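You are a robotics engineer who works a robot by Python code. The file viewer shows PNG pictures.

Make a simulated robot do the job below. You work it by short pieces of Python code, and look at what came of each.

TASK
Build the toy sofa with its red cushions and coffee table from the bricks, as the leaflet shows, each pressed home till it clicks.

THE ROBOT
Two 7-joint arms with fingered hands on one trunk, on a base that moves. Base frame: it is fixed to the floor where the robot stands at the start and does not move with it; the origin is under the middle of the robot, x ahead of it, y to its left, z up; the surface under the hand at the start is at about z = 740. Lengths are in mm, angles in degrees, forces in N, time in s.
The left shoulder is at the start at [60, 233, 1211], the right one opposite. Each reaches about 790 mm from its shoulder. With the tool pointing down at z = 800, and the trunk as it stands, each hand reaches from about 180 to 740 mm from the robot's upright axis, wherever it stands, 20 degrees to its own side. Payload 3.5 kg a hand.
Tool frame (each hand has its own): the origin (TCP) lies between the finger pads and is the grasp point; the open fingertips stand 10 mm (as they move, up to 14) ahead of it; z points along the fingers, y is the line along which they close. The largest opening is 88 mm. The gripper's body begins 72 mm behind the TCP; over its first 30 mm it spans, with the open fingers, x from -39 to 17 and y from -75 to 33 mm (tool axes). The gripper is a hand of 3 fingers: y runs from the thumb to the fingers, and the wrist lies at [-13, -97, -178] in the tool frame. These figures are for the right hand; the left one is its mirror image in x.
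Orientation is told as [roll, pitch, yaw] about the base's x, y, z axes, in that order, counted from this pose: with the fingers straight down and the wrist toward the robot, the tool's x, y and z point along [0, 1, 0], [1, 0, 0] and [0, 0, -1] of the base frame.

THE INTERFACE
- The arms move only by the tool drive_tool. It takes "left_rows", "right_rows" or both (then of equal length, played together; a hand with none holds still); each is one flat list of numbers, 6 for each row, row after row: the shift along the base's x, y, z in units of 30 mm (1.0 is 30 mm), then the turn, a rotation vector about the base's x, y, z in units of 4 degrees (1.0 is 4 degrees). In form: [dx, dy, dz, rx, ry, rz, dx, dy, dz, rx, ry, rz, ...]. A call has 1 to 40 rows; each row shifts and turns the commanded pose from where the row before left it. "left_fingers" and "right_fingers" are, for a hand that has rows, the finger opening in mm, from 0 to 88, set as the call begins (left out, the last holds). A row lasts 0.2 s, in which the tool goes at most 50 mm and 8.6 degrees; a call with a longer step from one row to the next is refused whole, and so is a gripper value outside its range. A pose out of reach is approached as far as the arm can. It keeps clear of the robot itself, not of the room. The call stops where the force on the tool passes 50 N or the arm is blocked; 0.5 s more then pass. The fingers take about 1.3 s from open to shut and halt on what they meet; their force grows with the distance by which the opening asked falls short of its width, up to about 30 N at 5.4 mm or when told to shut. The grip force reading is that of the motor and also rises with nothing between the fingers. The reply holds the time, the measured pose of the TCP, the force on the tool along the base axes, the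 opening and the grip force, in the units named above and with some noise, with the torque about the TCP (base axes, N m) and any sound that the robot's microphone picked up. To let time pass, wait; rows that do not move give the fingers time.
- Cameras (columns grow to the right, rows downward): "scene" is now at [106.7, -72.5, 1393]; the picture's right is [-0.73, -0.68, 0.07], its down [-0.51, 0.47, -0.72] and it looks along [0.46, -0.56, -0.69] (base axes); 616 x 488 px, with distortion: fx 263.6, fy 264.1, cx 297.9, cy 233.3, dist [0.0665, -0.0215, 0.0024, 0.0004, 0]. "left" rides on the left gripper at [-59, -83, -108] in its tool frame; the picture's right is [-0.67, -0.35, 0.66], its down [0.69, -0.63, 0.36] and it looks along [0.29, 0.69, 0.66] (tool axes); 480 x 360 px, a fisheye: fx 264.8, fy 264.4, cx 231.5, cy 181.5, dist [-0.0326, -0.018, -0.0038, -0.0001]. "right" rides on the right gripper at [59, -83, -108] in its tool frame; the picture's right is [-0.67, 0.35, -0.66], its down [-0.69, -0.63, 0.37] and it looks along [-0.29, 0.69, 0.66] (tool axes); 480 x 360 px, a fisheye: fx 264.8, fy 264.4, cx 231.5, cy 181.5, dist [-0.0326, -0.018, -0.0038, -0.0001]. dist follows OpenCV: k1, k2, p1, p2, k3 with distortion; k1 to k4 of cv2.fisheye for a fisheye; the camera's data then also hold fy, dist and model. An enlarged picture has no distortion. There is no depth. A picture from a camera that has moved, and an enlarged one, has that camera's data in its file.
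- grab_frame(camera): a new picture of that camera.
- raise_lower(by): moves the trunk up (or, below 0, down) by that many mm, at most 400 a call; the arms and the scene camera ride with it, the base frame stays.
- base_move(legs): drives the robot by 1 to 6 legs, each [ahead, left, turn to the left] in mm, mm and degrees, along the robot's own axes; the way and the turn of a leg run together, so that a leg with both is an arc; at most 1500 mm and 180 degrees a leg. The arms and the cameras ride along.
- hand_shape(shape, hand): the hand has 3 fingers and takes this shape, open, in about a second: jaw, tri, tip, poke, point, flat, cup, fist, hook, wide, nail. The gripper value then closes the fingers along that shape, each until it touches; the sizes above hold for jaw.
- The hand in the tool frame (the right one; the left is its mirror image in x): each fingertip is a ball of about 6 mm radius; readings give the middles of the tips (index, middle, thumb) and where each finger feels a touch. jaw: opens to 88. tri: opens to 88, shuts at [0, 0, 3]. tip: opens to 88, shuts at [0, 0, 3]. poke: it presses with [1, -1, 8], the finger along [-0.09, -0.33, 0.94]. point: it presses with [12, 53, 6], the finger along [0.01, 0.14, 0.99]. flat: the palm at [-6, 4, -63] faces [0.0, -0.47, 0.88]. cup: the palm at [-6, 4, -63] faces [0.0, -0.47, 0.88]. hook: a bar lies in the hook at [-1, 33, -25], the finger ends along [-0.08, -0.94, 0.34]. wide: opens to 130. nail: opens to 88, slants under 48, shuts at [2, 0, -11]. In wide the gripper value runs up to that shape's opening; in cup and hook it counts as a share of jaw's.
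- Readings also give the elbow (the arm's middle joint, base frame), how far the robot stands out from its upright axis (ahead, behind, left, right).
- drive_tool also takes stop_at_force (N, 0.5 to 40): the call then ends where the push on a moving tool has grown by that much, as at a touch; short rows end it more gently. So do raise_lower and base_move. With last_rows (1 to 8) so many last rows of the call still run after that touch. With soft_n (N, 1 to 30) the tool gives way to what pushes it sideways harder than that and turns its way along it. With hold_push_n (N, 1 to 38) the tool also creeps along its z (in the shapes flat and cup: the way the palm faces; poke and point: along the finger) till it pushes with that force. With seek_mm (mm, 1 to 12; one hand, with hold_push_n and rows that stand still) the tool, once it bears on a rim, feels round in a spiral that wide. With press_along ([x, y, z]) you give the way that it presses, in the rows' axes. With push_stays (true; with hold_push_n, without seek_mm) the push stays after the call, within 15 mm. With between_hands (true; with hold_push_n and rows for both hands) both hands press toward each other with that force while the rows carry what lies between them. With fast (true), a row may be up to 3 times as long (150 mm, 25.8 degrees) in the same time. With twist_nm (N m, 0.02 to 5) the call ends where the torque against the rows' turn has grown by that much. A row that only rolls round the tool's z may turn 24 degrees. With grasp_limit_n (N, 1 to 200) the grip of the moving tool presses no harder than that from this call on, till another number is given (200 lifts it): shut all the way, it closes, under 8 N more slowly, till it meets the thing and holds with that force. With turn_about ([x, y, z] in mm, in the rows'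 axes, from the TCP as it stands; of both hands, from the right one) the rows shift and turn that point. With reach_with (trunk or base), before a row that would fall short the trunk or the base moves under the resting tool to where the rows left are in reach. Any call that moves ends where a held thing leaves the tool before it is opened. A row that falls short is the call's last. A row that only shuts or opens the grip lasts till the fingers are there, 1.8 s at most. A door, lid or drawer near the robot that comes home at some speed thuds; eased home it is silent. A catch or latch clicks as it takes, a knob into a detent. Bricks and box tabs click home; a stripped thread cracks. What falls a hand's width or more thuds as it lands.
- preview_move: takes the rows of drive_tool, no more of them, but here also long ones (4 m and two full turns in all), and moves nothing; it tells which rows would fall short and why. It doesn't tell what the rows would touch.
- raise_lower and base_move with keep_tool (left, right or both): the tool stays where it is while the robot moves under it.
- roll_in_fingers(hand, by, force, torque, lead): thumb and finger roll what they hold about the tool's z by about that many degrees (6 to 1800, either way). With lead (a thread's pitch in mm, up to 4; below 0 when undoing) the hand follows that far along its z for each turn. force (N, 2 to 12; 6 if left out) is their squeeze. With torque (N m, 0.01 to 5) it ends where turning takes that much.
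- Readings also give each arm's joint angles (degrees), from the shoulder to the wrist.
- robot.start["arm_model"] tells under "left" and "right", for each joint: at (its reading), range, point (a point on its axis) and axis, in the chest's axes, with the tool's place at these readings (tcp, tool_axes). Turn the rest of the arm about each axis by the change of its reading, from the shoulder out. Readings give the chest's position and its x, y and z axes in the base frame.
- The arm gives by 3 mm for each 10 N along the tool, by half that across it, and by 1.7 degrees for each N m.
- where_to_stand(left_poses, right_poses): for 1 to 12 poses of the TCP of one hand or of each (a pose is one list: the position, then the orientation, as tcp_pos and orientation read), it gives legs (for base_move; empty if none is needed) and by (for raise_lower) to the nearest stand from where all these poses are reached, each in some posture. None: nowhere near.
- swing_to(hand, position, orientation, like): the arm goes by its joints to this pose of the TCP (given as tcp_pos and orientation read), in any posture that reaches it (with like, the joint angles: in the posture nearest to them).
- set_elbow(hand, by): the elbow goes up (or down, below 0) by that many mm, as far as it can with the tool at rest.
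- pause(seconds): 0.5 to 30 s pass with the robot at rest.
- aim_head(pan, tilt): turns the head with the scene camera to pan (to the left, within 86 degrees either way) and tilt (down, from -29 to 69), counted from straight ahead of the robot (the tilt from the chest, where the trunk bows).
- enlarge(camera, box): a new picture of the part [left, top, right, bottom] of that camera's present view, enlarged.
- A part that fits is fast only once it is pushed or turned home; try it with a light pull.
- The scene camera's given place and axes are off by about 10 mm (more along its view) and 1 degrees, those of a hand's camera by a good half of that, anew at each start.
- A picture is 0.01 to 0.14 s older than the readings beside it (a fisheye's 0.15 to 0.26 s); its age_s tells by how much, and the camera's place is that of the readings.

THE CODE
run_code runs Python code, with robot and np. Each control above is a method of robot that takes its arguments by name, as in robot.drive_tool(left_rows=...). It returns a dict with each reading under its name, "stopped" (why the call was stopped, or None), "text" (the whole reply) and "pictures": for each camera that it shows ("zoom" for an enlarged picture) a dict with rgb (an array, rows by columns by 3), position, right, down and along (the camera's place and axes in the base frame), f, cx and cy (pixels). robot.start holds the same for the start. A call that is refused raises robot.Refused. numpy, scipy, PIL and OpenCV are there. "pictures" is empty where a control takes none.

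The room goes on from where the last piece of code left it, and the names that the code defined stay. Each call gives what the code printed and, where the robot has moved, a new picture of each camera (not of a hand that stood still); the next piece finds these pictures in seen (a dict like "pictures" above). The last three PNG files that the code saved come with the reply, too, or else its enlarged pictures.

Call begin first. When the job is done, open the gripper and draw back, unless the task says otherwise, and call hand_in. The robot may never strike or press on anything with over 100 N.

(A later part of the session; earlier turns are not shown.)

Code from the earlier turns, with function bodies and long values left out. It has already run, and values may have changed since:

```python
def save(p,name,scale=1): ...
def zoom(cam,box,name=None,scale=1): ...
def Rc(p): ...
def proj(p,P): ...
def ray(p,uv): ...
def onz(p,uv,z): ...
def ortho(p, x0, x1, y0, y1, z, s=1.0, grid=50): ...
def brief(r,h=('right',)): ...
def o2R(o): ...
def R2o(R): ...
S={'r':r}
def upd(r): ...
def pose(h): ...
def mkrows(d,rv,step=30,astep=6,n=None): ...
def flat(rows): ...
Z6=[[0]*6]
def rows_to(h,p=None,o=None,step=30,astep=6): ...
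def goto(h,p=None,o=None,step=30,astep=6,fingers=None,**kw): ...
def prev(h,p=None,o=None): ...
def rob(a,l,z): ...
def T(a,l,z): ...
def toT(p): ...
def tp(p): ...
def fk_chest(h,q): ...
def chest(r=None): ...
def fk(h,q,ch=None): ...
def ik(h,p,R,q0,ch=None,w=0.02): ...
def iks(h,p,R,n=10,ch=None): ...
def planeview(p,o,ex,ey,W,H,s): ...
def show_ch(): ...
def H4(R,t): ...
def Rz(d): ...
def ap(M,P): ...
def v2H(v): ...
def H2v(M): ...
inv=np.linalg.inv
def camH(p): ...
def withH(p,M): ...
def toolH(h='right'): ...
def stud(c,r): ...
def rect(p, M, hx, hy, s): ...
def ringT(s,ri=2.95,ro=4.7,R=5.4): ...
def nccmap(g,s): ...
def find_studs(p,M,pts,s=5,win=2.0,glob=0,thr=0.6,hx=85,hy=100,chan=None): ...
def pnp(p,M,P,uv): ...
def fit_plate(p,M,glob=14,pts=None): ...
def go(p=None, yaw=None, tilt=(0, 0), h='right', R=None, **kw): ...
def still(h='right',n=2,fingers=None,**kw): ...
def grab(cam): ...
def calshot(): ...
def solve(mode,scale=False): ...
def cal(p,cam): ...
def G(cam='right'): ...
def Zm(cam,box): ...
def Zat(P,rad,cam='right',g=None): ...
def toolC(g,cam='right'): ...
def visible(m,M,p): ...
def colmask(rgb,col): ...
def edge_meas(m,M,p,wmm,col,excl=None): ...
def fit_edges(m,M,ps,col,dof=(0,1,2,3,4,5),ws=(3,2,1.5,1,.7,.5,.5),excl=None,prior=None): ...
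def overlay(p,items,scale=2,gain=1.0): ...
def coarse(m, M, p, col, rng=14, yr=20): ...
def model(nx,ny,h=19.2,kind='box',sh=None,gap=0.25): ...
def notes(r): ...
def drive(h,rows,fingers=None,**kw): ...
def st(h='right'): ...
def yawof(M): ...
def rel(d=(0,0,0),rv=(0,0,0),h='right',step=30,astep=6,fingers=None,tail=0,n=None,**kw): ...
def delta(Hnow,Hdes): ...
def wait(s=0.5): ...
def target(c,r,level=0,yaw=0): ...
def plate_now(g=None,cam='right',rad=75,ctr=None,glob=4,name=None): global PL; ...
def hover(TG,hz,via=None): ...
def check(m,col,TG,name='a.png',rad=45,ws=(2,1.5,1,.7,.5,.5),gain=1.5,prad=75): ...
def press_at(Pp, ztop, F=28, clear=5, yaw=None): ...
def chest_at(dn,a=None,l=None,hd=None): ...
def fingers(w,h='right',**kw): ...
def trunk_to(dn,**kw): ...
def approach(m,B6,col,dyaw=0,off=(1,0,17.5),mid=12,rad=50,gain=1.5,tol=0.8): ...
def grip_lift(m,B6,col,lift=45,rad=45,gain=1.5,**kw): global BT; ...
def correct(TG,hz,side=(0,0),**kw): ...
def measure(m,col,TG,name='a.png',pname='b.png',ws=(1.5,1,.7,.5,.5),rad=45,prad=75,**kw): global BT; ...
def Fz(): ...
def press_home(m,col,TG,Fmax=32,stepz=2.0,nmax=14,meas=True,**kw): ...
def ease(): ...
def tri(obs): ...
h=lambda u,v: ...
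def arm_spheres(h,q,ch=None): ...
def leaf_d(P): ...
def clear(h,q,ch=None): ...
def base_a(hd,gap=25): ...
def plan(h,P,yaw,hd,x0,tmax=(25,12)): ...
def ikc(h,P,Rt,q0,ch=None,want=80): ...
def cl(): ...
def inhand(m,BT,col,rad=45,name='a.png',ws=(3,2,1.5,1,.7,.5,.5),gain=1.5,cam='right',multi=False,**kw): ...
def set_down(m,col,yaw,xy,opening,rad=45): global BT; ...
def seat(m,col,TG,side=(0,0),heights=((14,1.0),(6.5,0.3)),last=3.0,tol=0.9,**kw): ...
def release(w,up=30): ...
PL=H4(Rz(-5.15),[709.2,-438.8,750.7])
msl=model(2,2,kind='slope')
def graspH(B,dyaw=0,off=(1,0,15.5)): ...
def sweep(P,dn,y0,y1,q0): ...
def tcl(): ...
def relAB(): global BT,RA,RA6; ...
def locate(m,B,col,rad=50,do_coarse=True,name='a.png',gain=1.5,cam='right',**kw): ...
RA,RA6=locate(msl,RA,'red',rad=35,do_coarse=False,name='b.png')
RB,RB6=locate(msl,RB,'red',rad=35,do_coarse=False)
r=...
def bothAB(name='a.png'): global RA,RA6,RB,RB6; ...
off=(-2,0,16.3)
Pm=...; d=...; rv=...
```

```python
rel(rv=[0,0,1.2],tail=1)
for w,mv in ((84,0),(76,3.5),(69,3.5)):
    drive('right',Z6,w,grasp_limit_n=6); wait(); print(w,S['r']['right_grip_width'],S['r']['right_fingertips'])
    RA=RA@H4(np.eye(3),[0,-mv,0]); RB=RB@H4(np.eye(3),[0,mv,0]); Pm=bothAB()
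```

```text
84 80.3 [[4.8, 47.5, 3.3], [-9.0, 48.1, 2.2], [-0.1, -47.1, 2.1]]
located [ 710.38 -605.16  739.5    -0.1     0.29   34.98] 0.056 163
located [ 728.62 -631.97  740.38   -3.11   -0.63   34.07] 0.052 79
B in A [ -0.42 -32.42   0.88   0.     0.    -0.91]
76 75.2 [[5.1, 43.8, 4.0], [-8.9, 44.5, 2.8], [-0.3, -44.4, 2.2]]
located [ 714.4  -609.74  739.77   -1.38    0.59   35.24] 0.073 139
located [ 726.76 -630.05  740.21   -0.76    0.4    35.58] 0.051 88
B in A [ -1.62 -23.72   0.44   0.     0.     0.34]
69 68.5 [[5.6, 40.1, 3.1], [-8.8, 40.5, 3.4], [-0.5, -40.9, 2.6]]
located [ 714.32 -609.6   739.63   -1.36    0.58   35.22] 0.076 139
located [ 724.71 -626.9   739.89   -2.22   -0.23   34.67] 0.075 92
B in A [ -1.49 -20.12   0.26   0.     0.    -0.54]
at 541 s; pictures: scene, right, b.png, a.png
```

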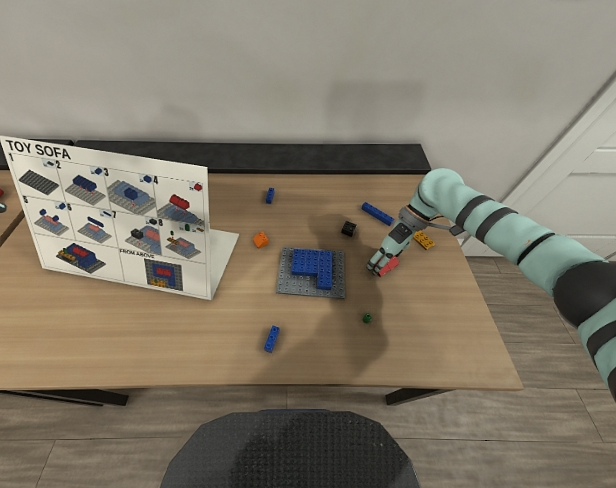

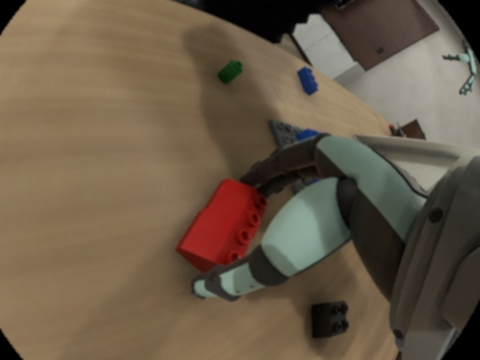

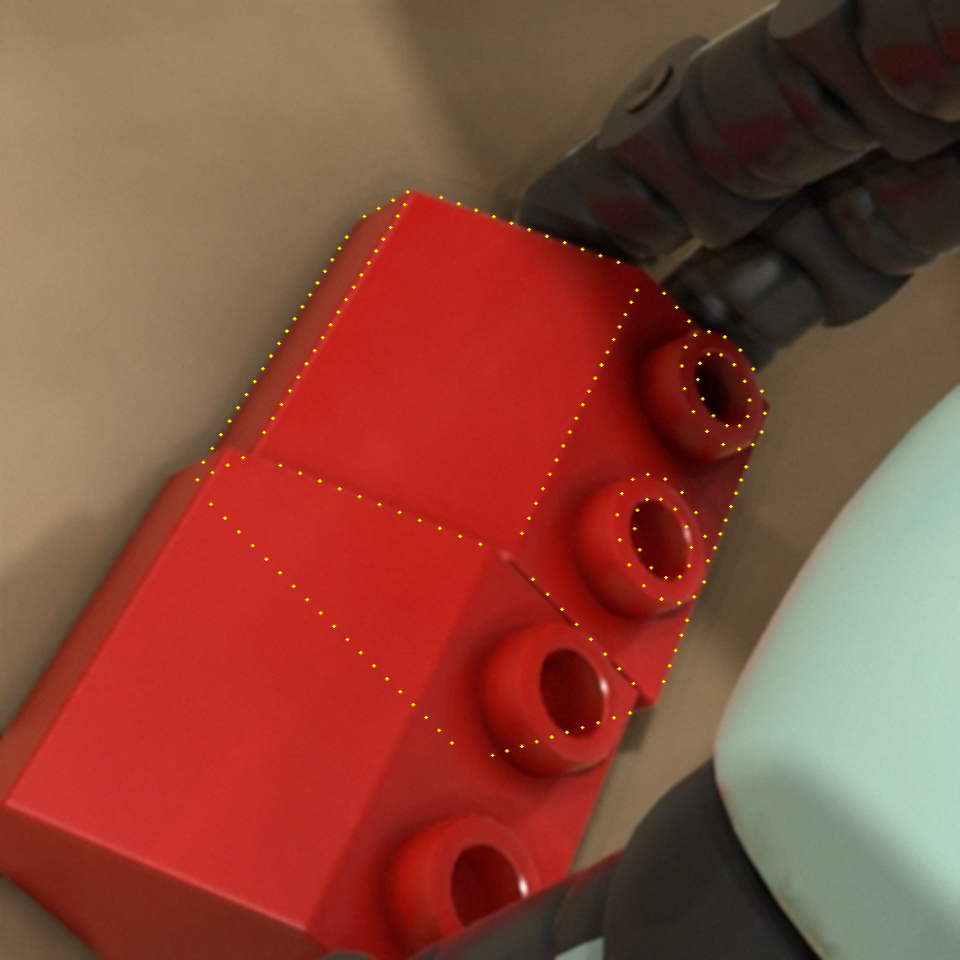

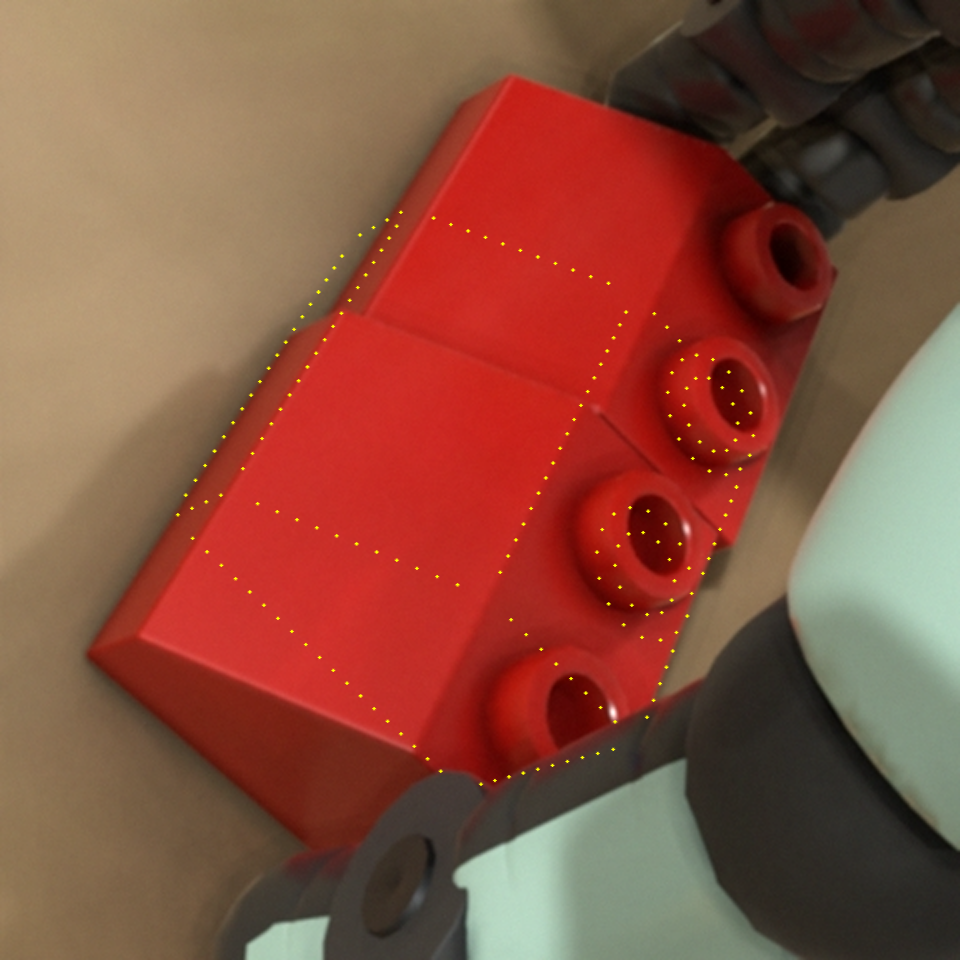

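```python
exA=lambda P:P[:,1]<-15.5
exB=lambda P:P[:,1]>15.5
def pairmodel(dx=0,gap=31.5):
    out=dict(msl); a=~exA(msl['P']); b=~exB(msl['P']); oa=np.array([dx/2,gap/2,0])
    out['P']=np.vstack([msl['P'][a]+oa,msl['P'][b]-oa])
    for k in ('T','N1','N2','K'): out[k]=np.concatenate([msl[k][a],msl[k][b]])
    out['studs']=np.vstack([msl['studs']+oa,msl['studs']-oa]); return out
def pairfit(Pm,dx0,name='a.png',coarse_=True,z=None):
    z=z or Zat(Pm[:3,3]+[0,0,10],45); mp=pairmodel(dx0)
    if coarse_: Pm=coarse(mp,H4(Rz(yawof(Pm)),Pm[:3,3]),z,'red',rng=6,yr=4); Pm=fit_edges(mp,Pm,z,'red',dof=(0,1,5),ws=(3,2,1.5))[0]
    dx,gap=dx0,31.5
    for it in range(3):
        mp=pairmodel(dx,gap); Pm,e,n=fit_edges(mp,Pm,z,'red',ws=(2,1.5,1,.7,.5) if it==0 else (1,.7,.5))
        oa=np.array([dx/2,gap/2,0])
        A,ea,na=fit_edges(msl,Pm@H4(np.eye(3),oa),z,'red',dof=(0,1,5),excl=exA,ws=(1.5,1,.7,.5)); Bb,eb,nb=fit_edges(msl,Pm@H4(np.eye(3),-oa),z,'red',dof=(0,1,5),excl=exB,ws=(1.5,1,.7,.5))
        va,vb=H2v(inv(Pm)@A),H2v(inv(Pm)@Bb); dx,gap=(va-vb)[:2]
        ym=(va[5]+vb[5])/2; dd=Rz(-ym)@np.array([dx,gap,0]); dx,gap=dd[:2]; Pm=Pm@H4(Rz(ym),(va[:3]+vb[:3])/2)
    print('pair',H2v(Pm),'A-B dx %.2f gap %.2f dyaw %.2f'%(dx,gap,va[5]-vb[5]),round(e,3),n,na,nb)
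    if name: save(overlay(z,[(pairmodel(dx,gap),Pm)],2,1.5),name)
    S['z']=z; S['A']=A; S['B']=Bb; return Pm,dx
Pm=H4(Rz(35.2),RA[:3,3]+Rz(35.2)@[-.75,-15.75,0])
Pm,dx=pairfit(Pm,1.5,'b.png')
drive('right',Z6,84); rel([0,0,40],step=10)
go((Pm[0,3],Pm[1,3],795),35); wait(); st()
Pm,dx=pairfit(Pm,dx)
```

```text
pair [ 722.91 -622.83  739.65    0.24    0.23   35.93] A-B dx 1.73 gap 31.46 dyaw 0.02 0.055 211 105 107
t 547.2 pos [ 722.07 -622.37  795.6 ] yaw,tl,ta [35.2   0.31  0.27] F [1.47 0.63 1.4 ] T [ 0.01 -0.02 -0.02] w 83.9 gf 0.1 q [ 40.  65. -48. 108.  70. -53.  30.] 
pair [ 724.55 -624.36  740.5    -0.43   -0.03   35.4 ] A-B dx 1.70 gap 31.77 dyaw 0.01 0.044 233 129 101
at 547 s; pictures: scene, right, b.png, a.png
```

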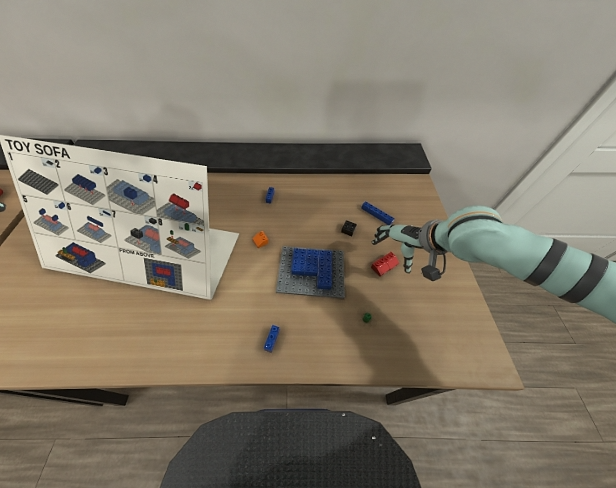

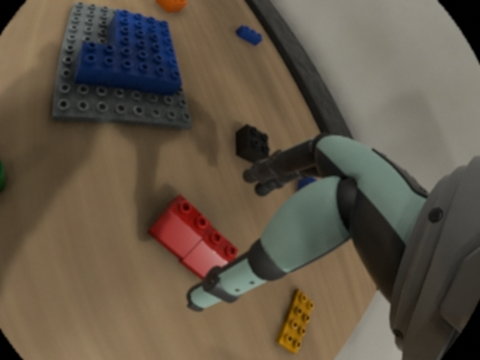

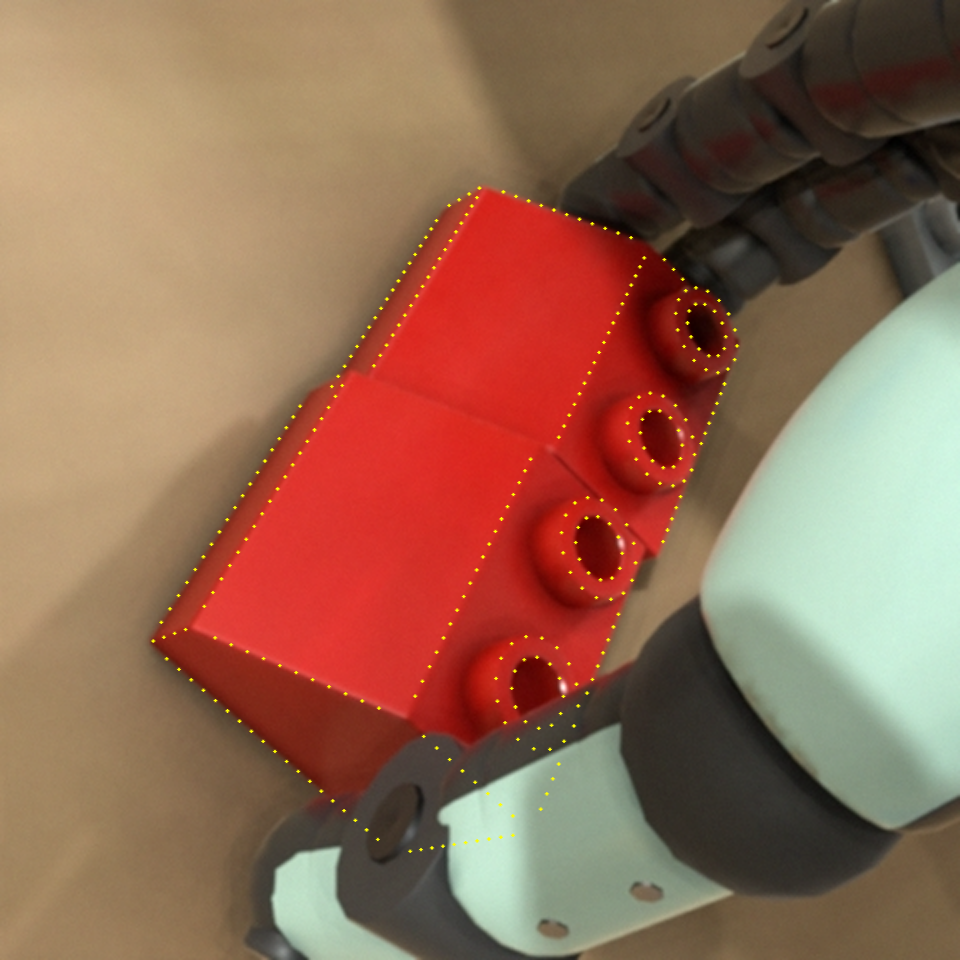

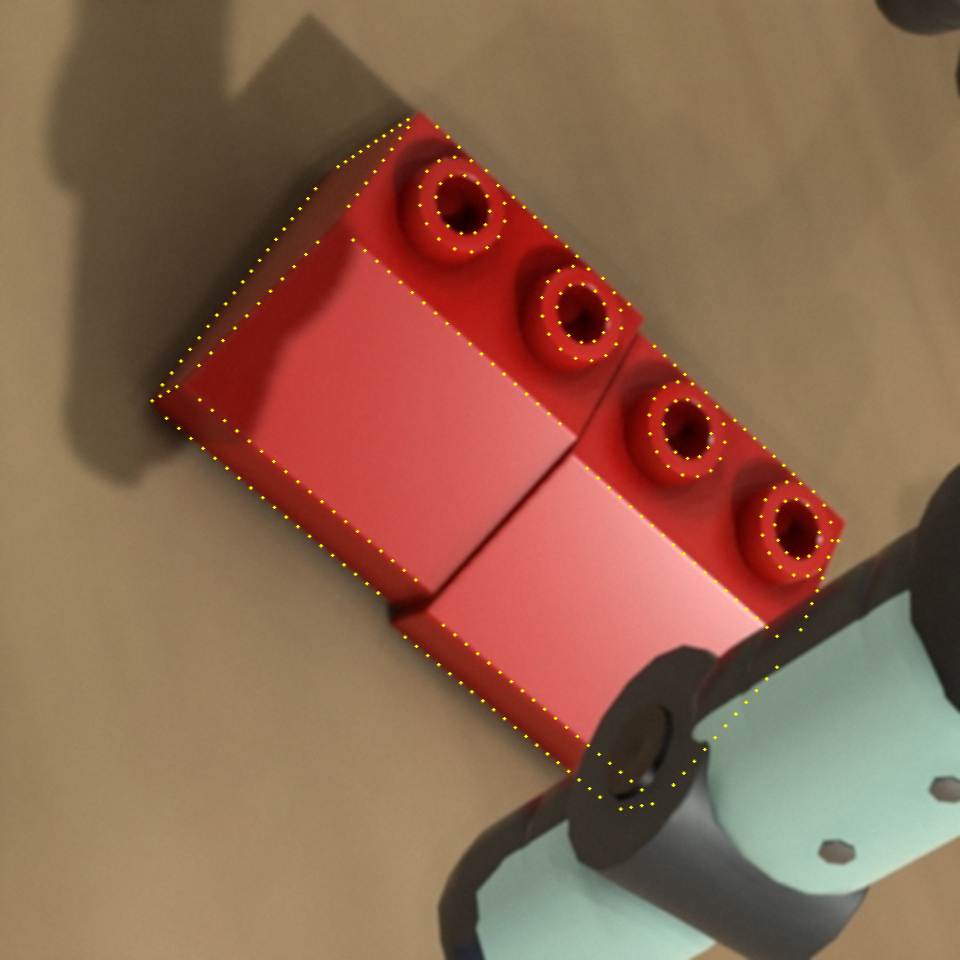

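```python
print(S['r']['right_fingertips'])
A=S['A']; d,rv=delta(toolC(S['z']),graspH(A,0,(2,-21,14))); rel([d[0],d[1],0],rv); rel([0,0,d[2]],step=6,stop_at_force=4); wait(); st()
Pm,dx=pairfit(Pm,dx)
for i in range(14):
    tips=ap(inv(S['A'])@toolC(S['z']),np.array(S['r']['right_fingertips'])); gapf=tips[:2,0].min()-6-15.75
    print('finger gap',round(gapf,2),tips[:2].round(1).tolist())
    if dx<0.3: break
    stp=max(0.4,min(gapf-0.8,2.0))
    rel(-stp*Pm[:3,0],tail=2); wait(); Pm,dx=pairfit(Pm,dx,coarse_=False)
```

```text
[[5.3, 48.0, 3.5], [-9.1, 47.5, 4.0], [0.1, -47.5, 2.4]]
t 550.4 pos [ 698.28 -620.5   752.4 ] yaw,tl,ta [35.3  -0.17 -0.24] F [-1.02  0.49 -0.2 ] T [-0.    0.04  0.  ] w 83.9 gf 0.0 q [ 34.  62. -49. 108.  61. -49.  31.] 
pair [ 724.54 -623.61  738.95    0.16   -0.11   35.96] A-B dx 1.75 gap 30.15 dyaw 0.00 0.036 152 139 17
finger gap 3.6 [[26.0, 7.0, 10.1], [25.4, -7.4, 9.7]]
pair [ 724.76 -623.58  738.07    0.17    0.08   35.85] A-B dx 1.76 gap 31.03 dyaw 0.20 0.038 156 140 17
finger gap 2.14 [[24.6, 6.9, 10.7], [23.9, -7.5, 10.3]]
pair [ 724.73 -623.59  739.37    0.29   -0.05   36.15] A-B dx 0.69 gap 31.65 dyaw 0.55 0.034 153 136 16
finger gap 1.76 [[24.3, 6.4, 10.3], [23.5, -8.0, 9.9]]
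pair [ 723.31 -623.88  738.9     0.3    -0.07   36.52] A-B dx -0.81 gap 32.05 dyaw 0.64 0.034 158 143 16
finger gap 1.9 [[24.5, 6.3, 9.8], [23.7, -8.1, 9.4]]
at 554 s; pictures: scene, right, a.png
```

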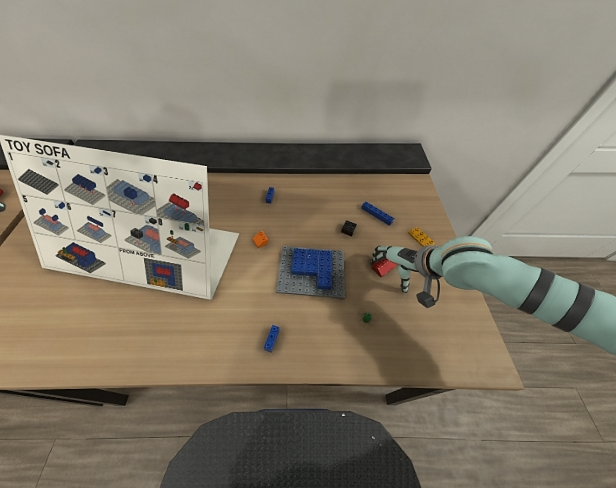

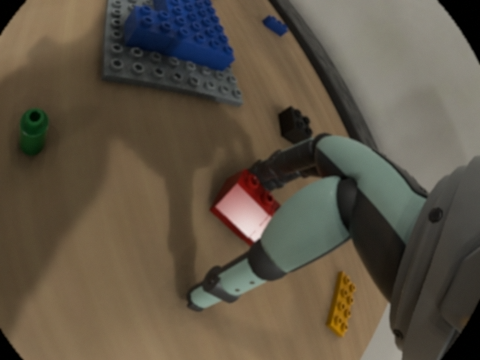

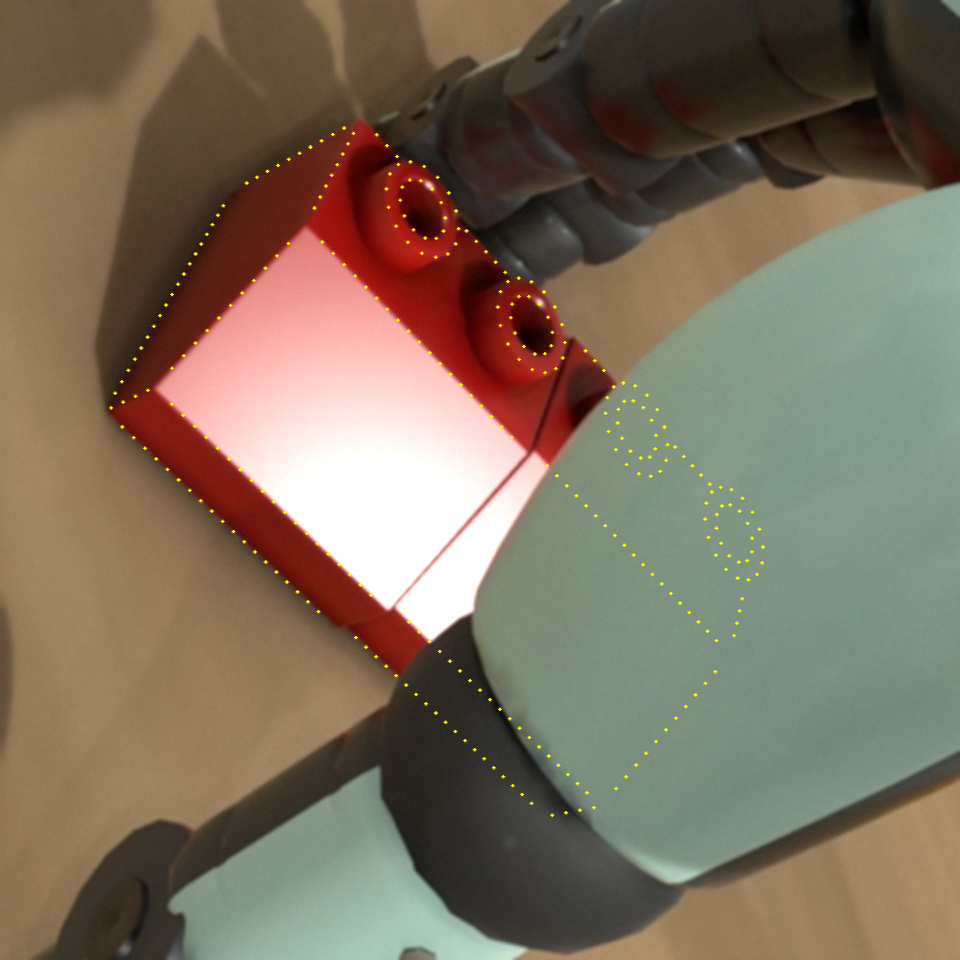

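```python
rel(4*Pm[:3,0],tail=1); rel(-31.7*Pm[:3,1],step=10); wait(); Pm,dx=pairfit(Pm,dx,coarse_=False)
for i in range(20):
    tips=ap(inv(S['B'])@toolC(S['z']),np.array(S['r']['right_fingertips'])); gapf=tips[:2,0].min()-6-15.75-1.85
    print('finger gap',round(gapf,2),tips[:2].round(1).tolist())
    if dx>-0.3: break
    stp=max(0.25,min(gapf*.5-0.3,1.5))
    rel(-stp*Pm[:3,0],tail=2); wait(); Pm,dx=pairfit(Pm,dx,coarse_=False)
```

```text
pair [ 723.92 -624.63  738.42   -0.93   -0.42   35.36] A-B dx -0.87 gap 31.89 dyaw 0.78 0.057 217 118 108
finger gap 4.88 [[28.9, 6.5, 10.6], [28.5, -7.9, 9.9]]
pair [ 724.21 -624.71  738.26   -0.91   -0.36   35.33] A-B dx -0.87 gap 31.87 dyaw 0.79 0.057 220 119 107
finger gap 3.82 [[27.8, 7.3, 10.6], [27.4, -7.1, 10.0]]
pair [ 723.36 -625.12  738.14   -1.01   -0.29   35.14] A-B dx -0.87 gap 31.87 dyaw 0.83 0.055 216 120 107
finger gap 2.18 [[26.2, 7.2, 10.3], [25.8, -7.2, 9.6]]
pair [ 723.35 -624.79  737.77   -0.85   -0.43   35.29] A-B dx -0.86 gap 31.89 dyaw 0.83 0.062 218 120 107
finger gap 1.2 [[25.2, 7.1, 10.1], [24.8, -7.3, 9.4]]
pair [ 723.41 -624.75  737.73   -0.89   -0.42   35.26] A-B dx -0.85 gap 31.85 dyaw 0.79 0.058 215 120 107
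finger gap 1.13 [[25.1, 7.1, 10.1], [24.7, -7.3, 9.4]]
pair [ 723.64 -623.96  739.93   -0.94   -0.51   35.32] A-B dx -0.86 gap 31.88 dyaw 0.79 0.056 219 122 111
finger gap 0.32 [[24.3, 7.8, 10.5], [23.9, -6.6, 9.8]]
pair [ 723.64 -623.98  739.94   -0.98   -0.49   35.27] A-B dx -0.87 gap 31.86 dyaw 0.82 0.057 218 121 107
finger gap 0.34 [[24.3, 7.9, 10.5], [23.9, -6.5, 9.8]]
pair [ 723.63 -623.96  739.96   -0.92   -0.52   35.31] A-B dx -0.87 gap 31.87 dyaw 0.78 0.058 221 120 109
finger gap 0.33 [[24.3, 7.8, 10.5], [23.9, -6.6, 9.8]]
pair [ 723.66 -623.96  739.92   -0.96   -0.52   35.28] A-B dx -0.87 gap 31.87 dyaw 0.80 0.056 219 119 110
finger gap 0.31 [[24.3, 7.8, 10.5], [23.9, -6.5, 9.8]]
pair [ 723.74 -625.14  739.15   -1.28   -0.47   34.94] A-B dx -0.20 gap 32.18 dyaw 1.01 0.064 205 115 102
finger gap 0.49 [[24.4, 7.6, 9.9], [24.1, -6.8, 9.1]]
at 567 s; pictures: scene, right, a.png
```

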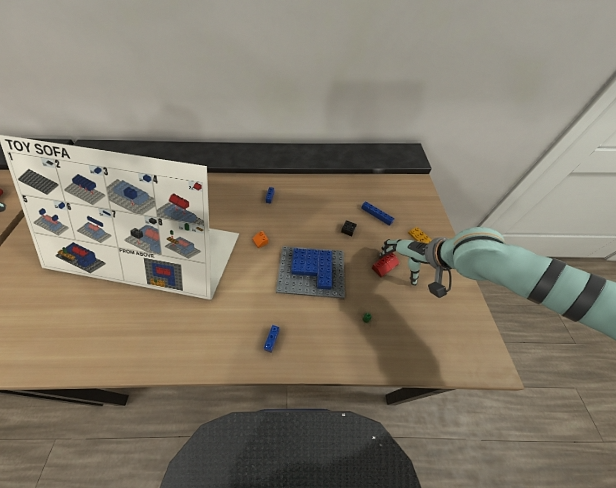

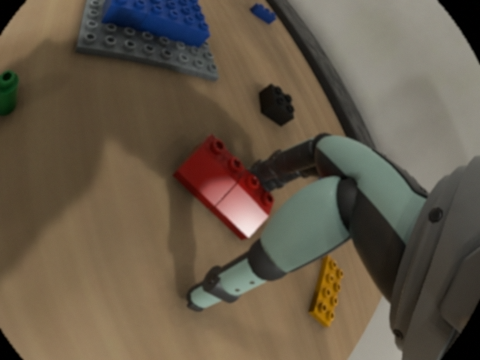

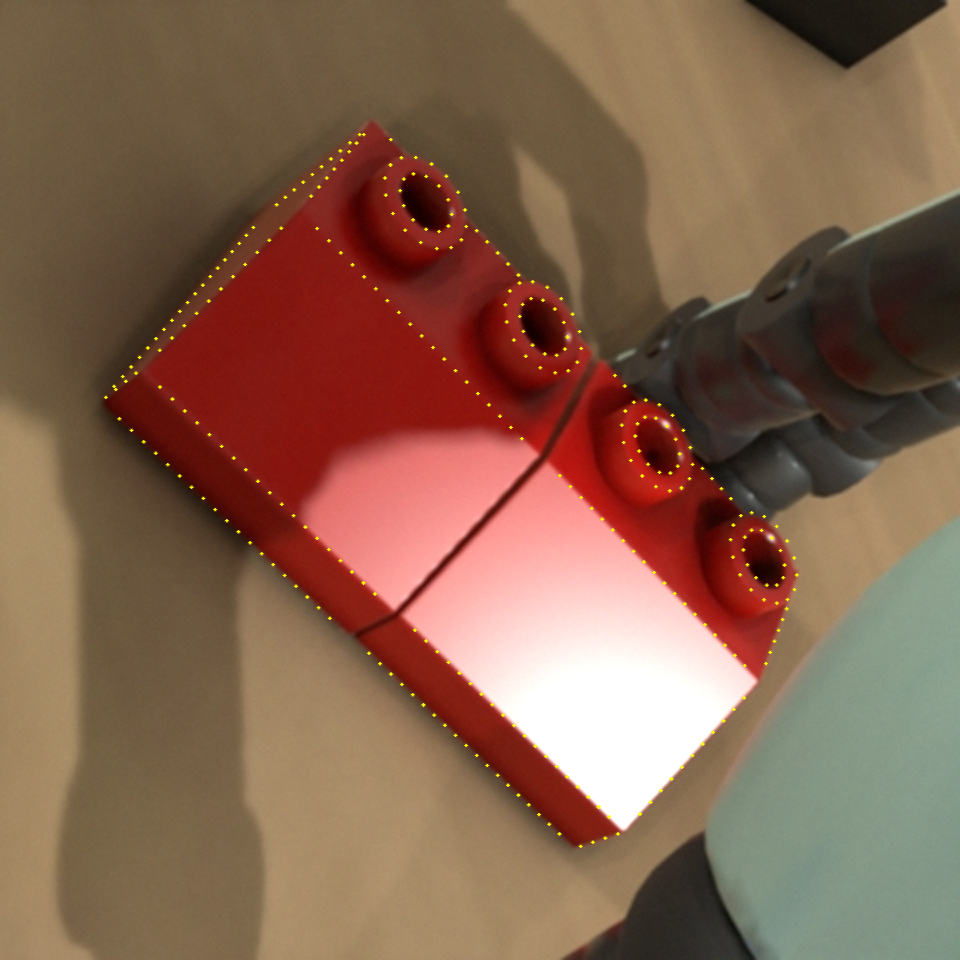

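```python
rel(4*Pm[:3,0],tail=1); rel([0,0,45],step=10)
go((Pm[0,3],Pm[1,3],800),125); r=upd(robot.hand_shape(shape='jaw',hand='right')); fingers(76); wait(); st()
Pm,dx=pairfit(Pm,dx); off=(-1.5,0,16.3)
d,rv=delta(toolC(S['z']),graspH(Pm,90,off)); rel([d[0],d[1],0],rv); rel([0,0,d[2]+14],step=8,stop_at_force=4); wait()
for i in range(3):
    Pm,dx=pairfit(Pm,dx,coarse_=(i==0)); d,rv=delta(toolC(S['z']),graspH(Pm,90,off)); print(d,rv)
    if np.abs(d).max()<.7 or i==2: break
    rel(d,rv,step=3,tail=2); wait()
drive('right',Z6,0,grasp_limit_n=5); wait(); st(); Pm,dx=pairfit(Pm,dx,coarse_=False)
drive('right',Z6,0,grasp_limit_n=16); wait(1); st(); Pm,dx=pairfit(Pm,dx,coarse_=False); print(S['r']['right_fingertips'],S['r'].get('right_touch'))
rel([0,0,5],step=2); wait(); Pm,dx=pairfit(Pm@H4(np.eye(3),[0,0,4.5]),dx,coarse_=False); st()
```

```text
t 576.5 pos [ 724.11 -624.83  800.  ] yaw,tl,ta [124.9    0.05  -0.28] F [-0.16  0.16 -0.2 ] T [0.01 0.01 0.02] w 77.5 gf 0.2 q [  59.   49.  -54.   69.  140. -106.  -68.] 
pair [ 721.77 -623.38  740.36    0.67   -0.02   36.36] A-B dx -0.16 gap 31.76 dyaw 1.11 0.084 229 101 158
pair [ 721.89 -622.73  739.48    0.21    0.22   36.23] A-B dx -0.11 gap 31.81 dyaw 0.70 0.057 209 100 120
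[ -0.33  -0.1  -13.83] [-0.1   0.21 -0.09]
pair [ 722.47 -623.38  739.23    0.48    0.51   36.29] A-B dx -0.16 gap 31.85 dyaw 0.63 0.062 206 93 116
[-0.65  0.22 -0.51] [-0.11 -0.01 -0.09]
t 587.0 pos [ 723.5  -621.33  756.  ] yaw,tl,ta [126.4   0.   -0. ] F [-0.82 -0.08 -0.6 ] T [-0.02  0.   -0.01] w 63.2 gf 5.2 q [  57.   45.  -54.   62.  136. -104.  -74.] 
pair [ 721.14 -621.65  739.93    1.12    0.09   35.91] A-B dx -0.12 gap 30.43 dyaw 0.13 0.069 192 91 106
t 590.0 pos [ 723.5  -621.33  756.  ] yaw,tl,ta [126.4   0.   -0. ] F [ 0.85 -0.02  0.5 ] T [-0.01  0.02  0.  ] w 58.7 gf 15.7 q [  57.   45.  -54.   62.  136. -104.  -74.] 
pair [ 720.78 -620.5   739.2     0.05   -0.03   35.48] A-B dx -0.11 gap 31.41 dyaw 0.02 0.061 215 102 111
[[5.5, 38.3, 5.5], [-8.9, 38.0, 3.0], [-0.3, -33.0, 1.6]] [[4.9, 34.6, 1.8], [-9.3, 34.0, 2.1], [-0.4, -28.8, 2.2]]
pair [ 720.91 -619.57  743.5    -0.2    -0.12   35.33] A-B dx -0.11 gap 31.39 dyaw 0.08 0.067 214 107 109
t 592.8 pos [ 724.74 -621.53  761.5 ] yaw,tl,ta [126.4   0.   -0. ] F [0.12 0.26 0.1 ] T [0.01 0.01 0.03] w 58.6 gf 15.8 q [  57.   45.  -54.   63.  137. -105.  -74.]
at 593 s; pictures: scene, right, a.png
```

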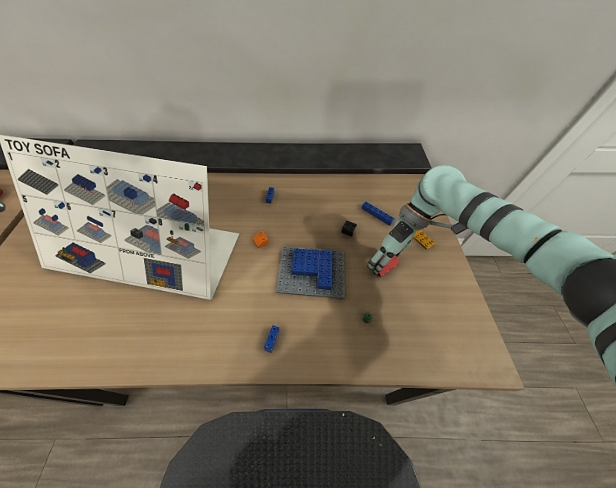

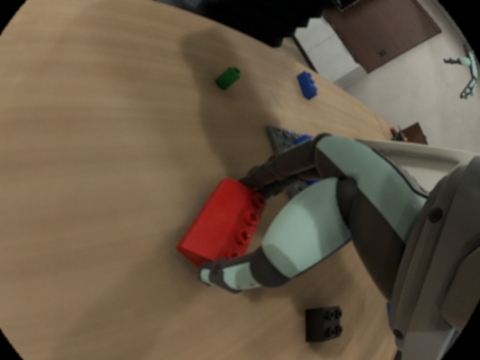

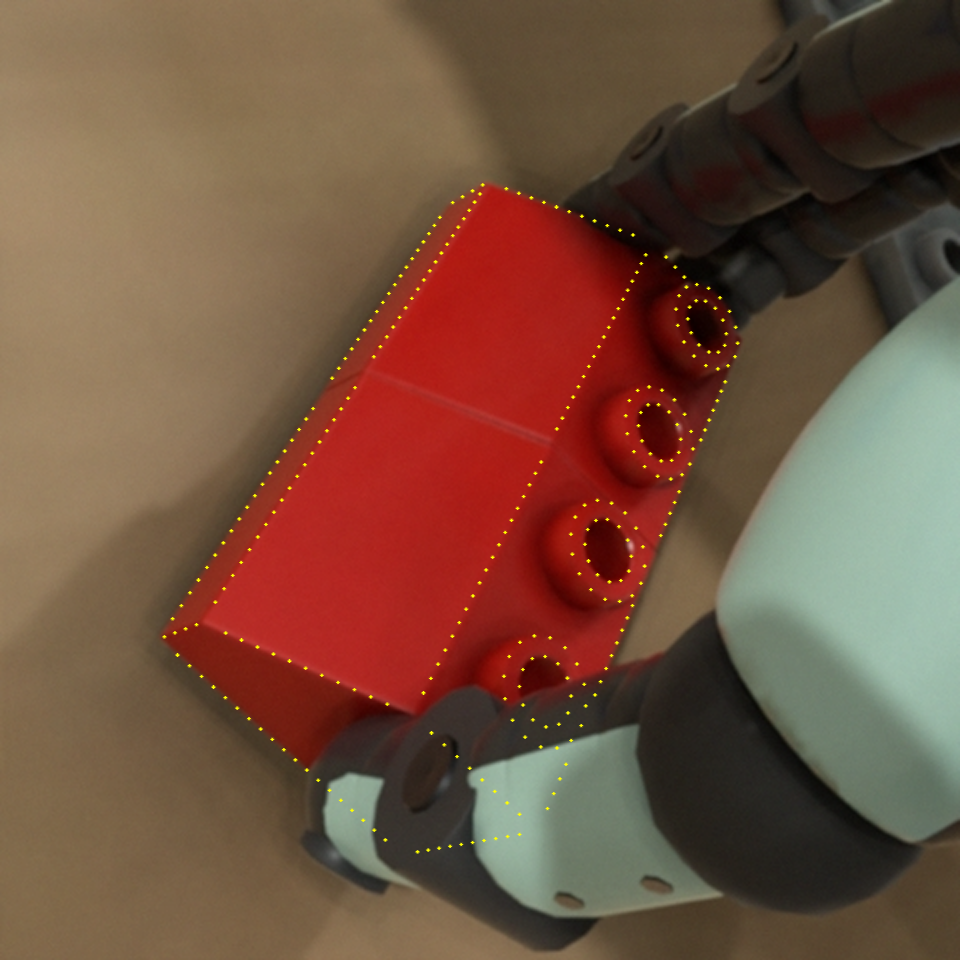

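```python
mp=pairmodel(-0.1,31.45); BT=inv(toolC(S['z']))@Pm
rel([0,0,55],step=8); wait(); BT=inhand(mp,BT,'red')
TG=target(4.5,2.5,level=19.2)
Hd=PL@TG@H4(np.eye(3),[0,0,28])@inv(BT); go(Hd[:3,3],R=Hd[:3,:3],step=18,astep=4); wait(); st()
measure(mp,'red',TG,prad=85)
correct(TG,13); wait(); measure(mp,'red',TG,prad=85); st()
```

```text
in hand (y,x,up | rot): [  4.04   1.63 -16.9    0.13   0.18 -91.1 ] 0.078 210
t 601.9 pos [ 726.15 -443.65  810.4 ] yaw,tl,ta [85.8  -0.04  0.6 ] F [-0.48  0.47 -1.3 ] T [-0.01 -0.01 -0.01] w 58.4 gf 15.7 q [ 61.  41. -60.  89. 105. -64. -21.] 
in hand (y,x,up | rot): [  3.37   2.1  -16.36   0.53   0.73 -91.5 ] 0.071 186
plate [ 708.93 -439.76  751.42   -0.25    0.36   -4.8 ] 0.28 29
ERR (plate axes) [-1.54 -0.65 27.71  0.05  0.2  -0.84]
  corr [  1.49   0.5  -14.72] [-0.06 -0.19  0.84]
in hand (y,x,up | rot): [  3.42   2.36 -16.66   0.67   0.65 -90.93] 0.075 196
plate [ 708.67 -440.09  751.03   -0.22    0.24   -4.89] 0.28 28
ERR (plate axes) [ 0.23 -0.07 13.08  0.07  0.12  0.63]
t 606.4 pos [ 727.79 -443.81  794.6 ] yaw,tl,ta [86.7  -0.42  0.38] F [ 0.66  0.23 -0.7 ] T [ 0.03 -0.02  0.  ] w 59.5 gf 15.7 q [ 60.  40. -60.  86. 105. -64. -24.]
at 608 s; pictures: scene, right, a.png, b.png
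```

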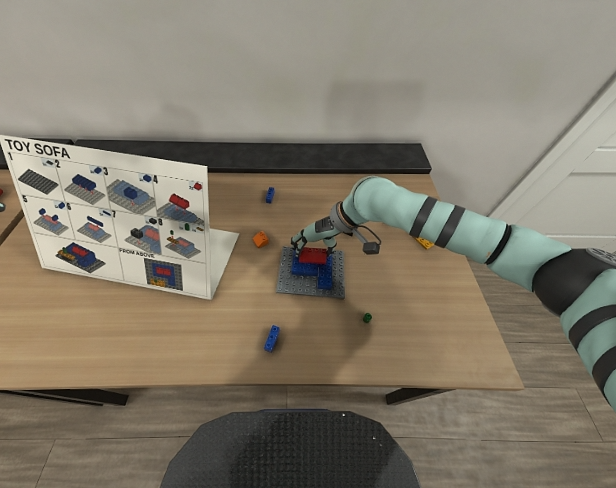

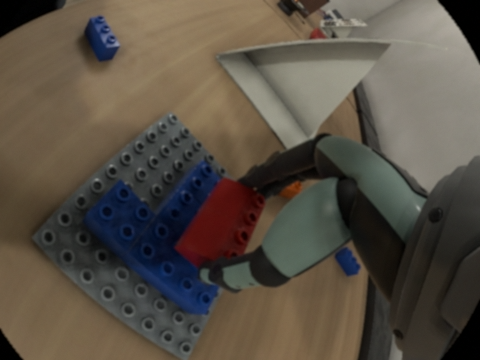

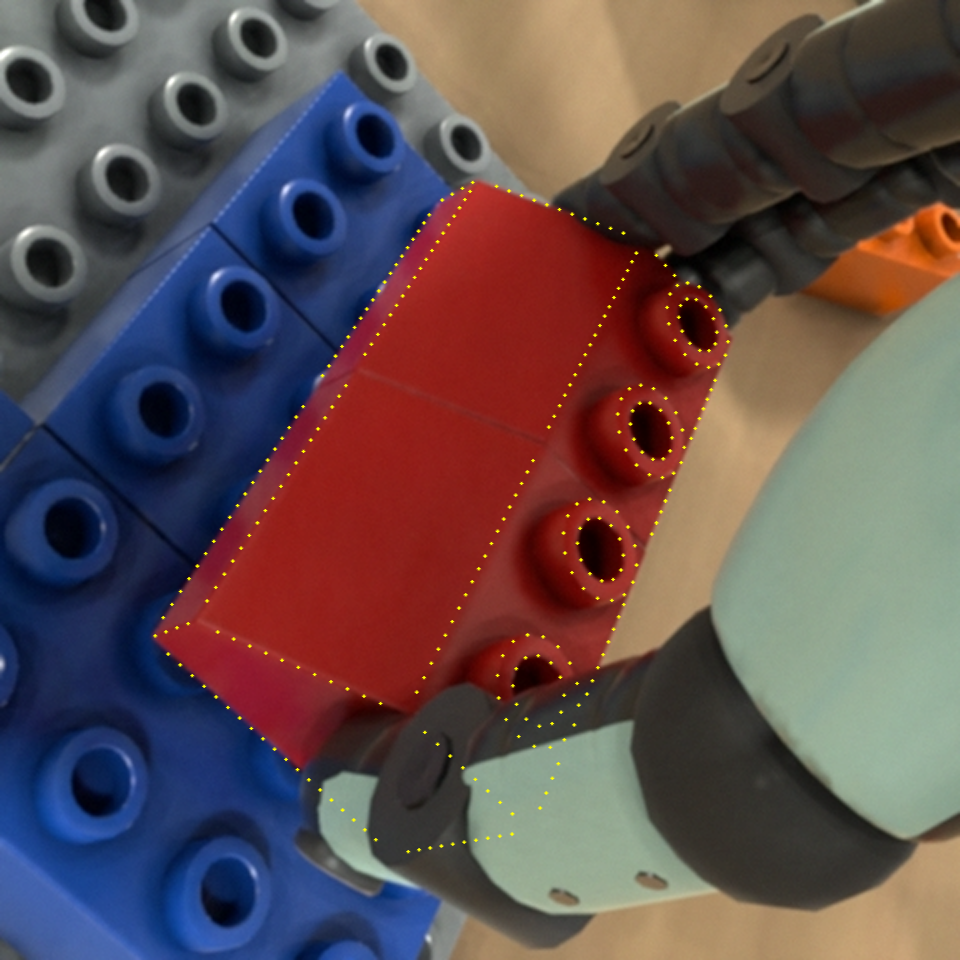

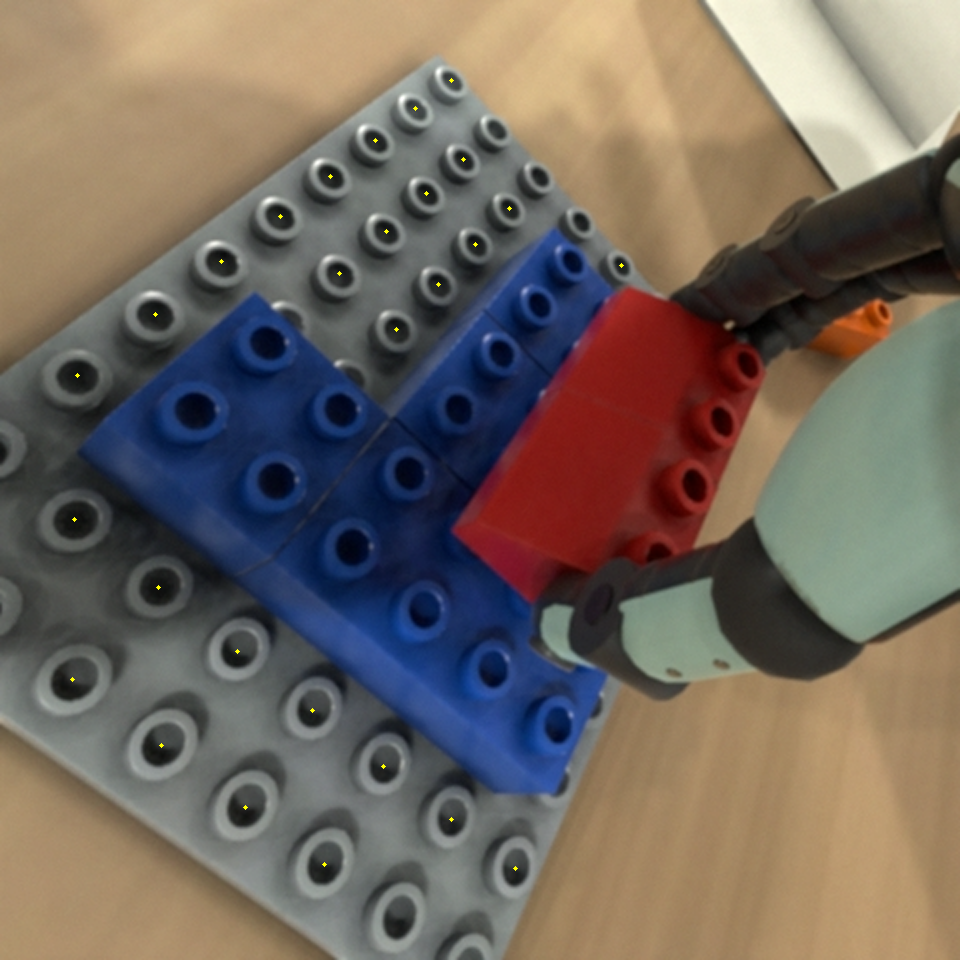

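```python
ok=seat(mp,'red',TG,heights=((6.5,0),),prad=85); print(ok)
if ok:
    for i in range(3):
        r=rel([0,0,-1.5],tail=3); st(); measure(mp,'red',TG,prad=85)
        if Fz()>7: break
```

```text
corr [-0.33  0.06 -6.57] [-0.08 -0.11 -0.63]
in hand (y,x,up | rot): [  3.51   2.59 -16.63   1.23   0.69 -91.35] 0.065 184
plate [ 709.33 -439.51  751.55   -0.29    0.17   -4.86] 0.28 28
ERR (plate axes) [-0.06  0.56  6.51 -0.07  0.75 -0.61]
t 611.7 pos [ 728.27 -442.48  788.3 ] yaw,tl,ta [86.   -0.33  0.48] F [-0.54  0.02  0.6 ] T [ 0.03 -0.02 -0.01] w 59.2 gf 16.2 q [ 60.  39. -60.  86. 104. -63. -24.] 
  corr [-0.18 -0.56 -3.48] [ 0.01 -0.75  0.61]
in hand (y,x,up | rot): [  3.55   2.5  -16.29   1.28   0.57 -91.59] 0.071 178
plate [ 709.05 -440.06  750.56   -0.27    0.23   -4.88] 0.28 28
ERR (plate axes) [-0.57 -0.03  4.03  0.12  0.   -0.05]
t 615.9 pos [ 726.12 -443.88  785.6 ] yaw,tl,ta [86.7  -1.02  0.34] F [-0.09 -0.03  2.1 ] T [ 0.03  0.01 -0.07] w 59.2 gf 15.8 q [ 59.  39. -60.  86. 103. -62. -25.] 
True
t 619.6 pos [ 726.19 -444.38  785.3 ] yaw,tl,ta [86.7  -1.13  0.44] F [ 0.6  -0.21  3.8 ] T [-0.    0.01 -0.05] w 60.5 gf 16.0 q [ 59.  39. -60.  86. 103. -62. -25.] 
in hand (y,x,up | rot): [  3.98   2.63 -16.23   1.87   0.27 -91.43] 0.067 183
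plate [ 709.01 -440.03  750.48   -0.21    0.17   -4.87] 0.29 27
ERR (plate axes) [-0.54 -0.1   3.87  0.34  0.63  0.05]
t 623.2 pos [ 726.76 -444.18  783.8 ] yaw,tl,ta [86.7  -1.13  0.54] F [0.47 0.48 6.6 ] T [ 0.03 -0.01 -0.05] w 59.8 gf 15.8 q [ 59.  39. -60.  86. 103. -62. -25.] 
in hand (y,x,up | rot): [  4.16   2.56 -16.01   2.29   0.19 -91.35] 0.075 175
plate [ 707.88 -439.64  750.53   -0.31    0.24   -4.95] 0.3 26
ERR (plate axes) [-0.32  0.07  3.52  0.59  0.94  0.14]
t 627.5 pos [ 726.91 -444.02  784.1 ] yaw,tl,ta [86.7  -1.13  0.54] F [ 0.08 -1.14  9.9 ] T [ 0.01 -0.01 -0.03] w 60.2 gf 16.5 q [ 59.  39. -60.  85. 103. -62. -25.] 
in hand (y,x,up | rot): [  3.54   2.57 -15.3    2.94   0.37 -91.45] 0.082 159
plate [ 708.91 -439.62  751.79   -0.33    0.22   -4.92] 0.28 26
ERR (plate axes) [-0.49 -0.13  3.61  0.36  1.59  0.12]
at 630 s; pictures: scene, right, a.png, b.png
```

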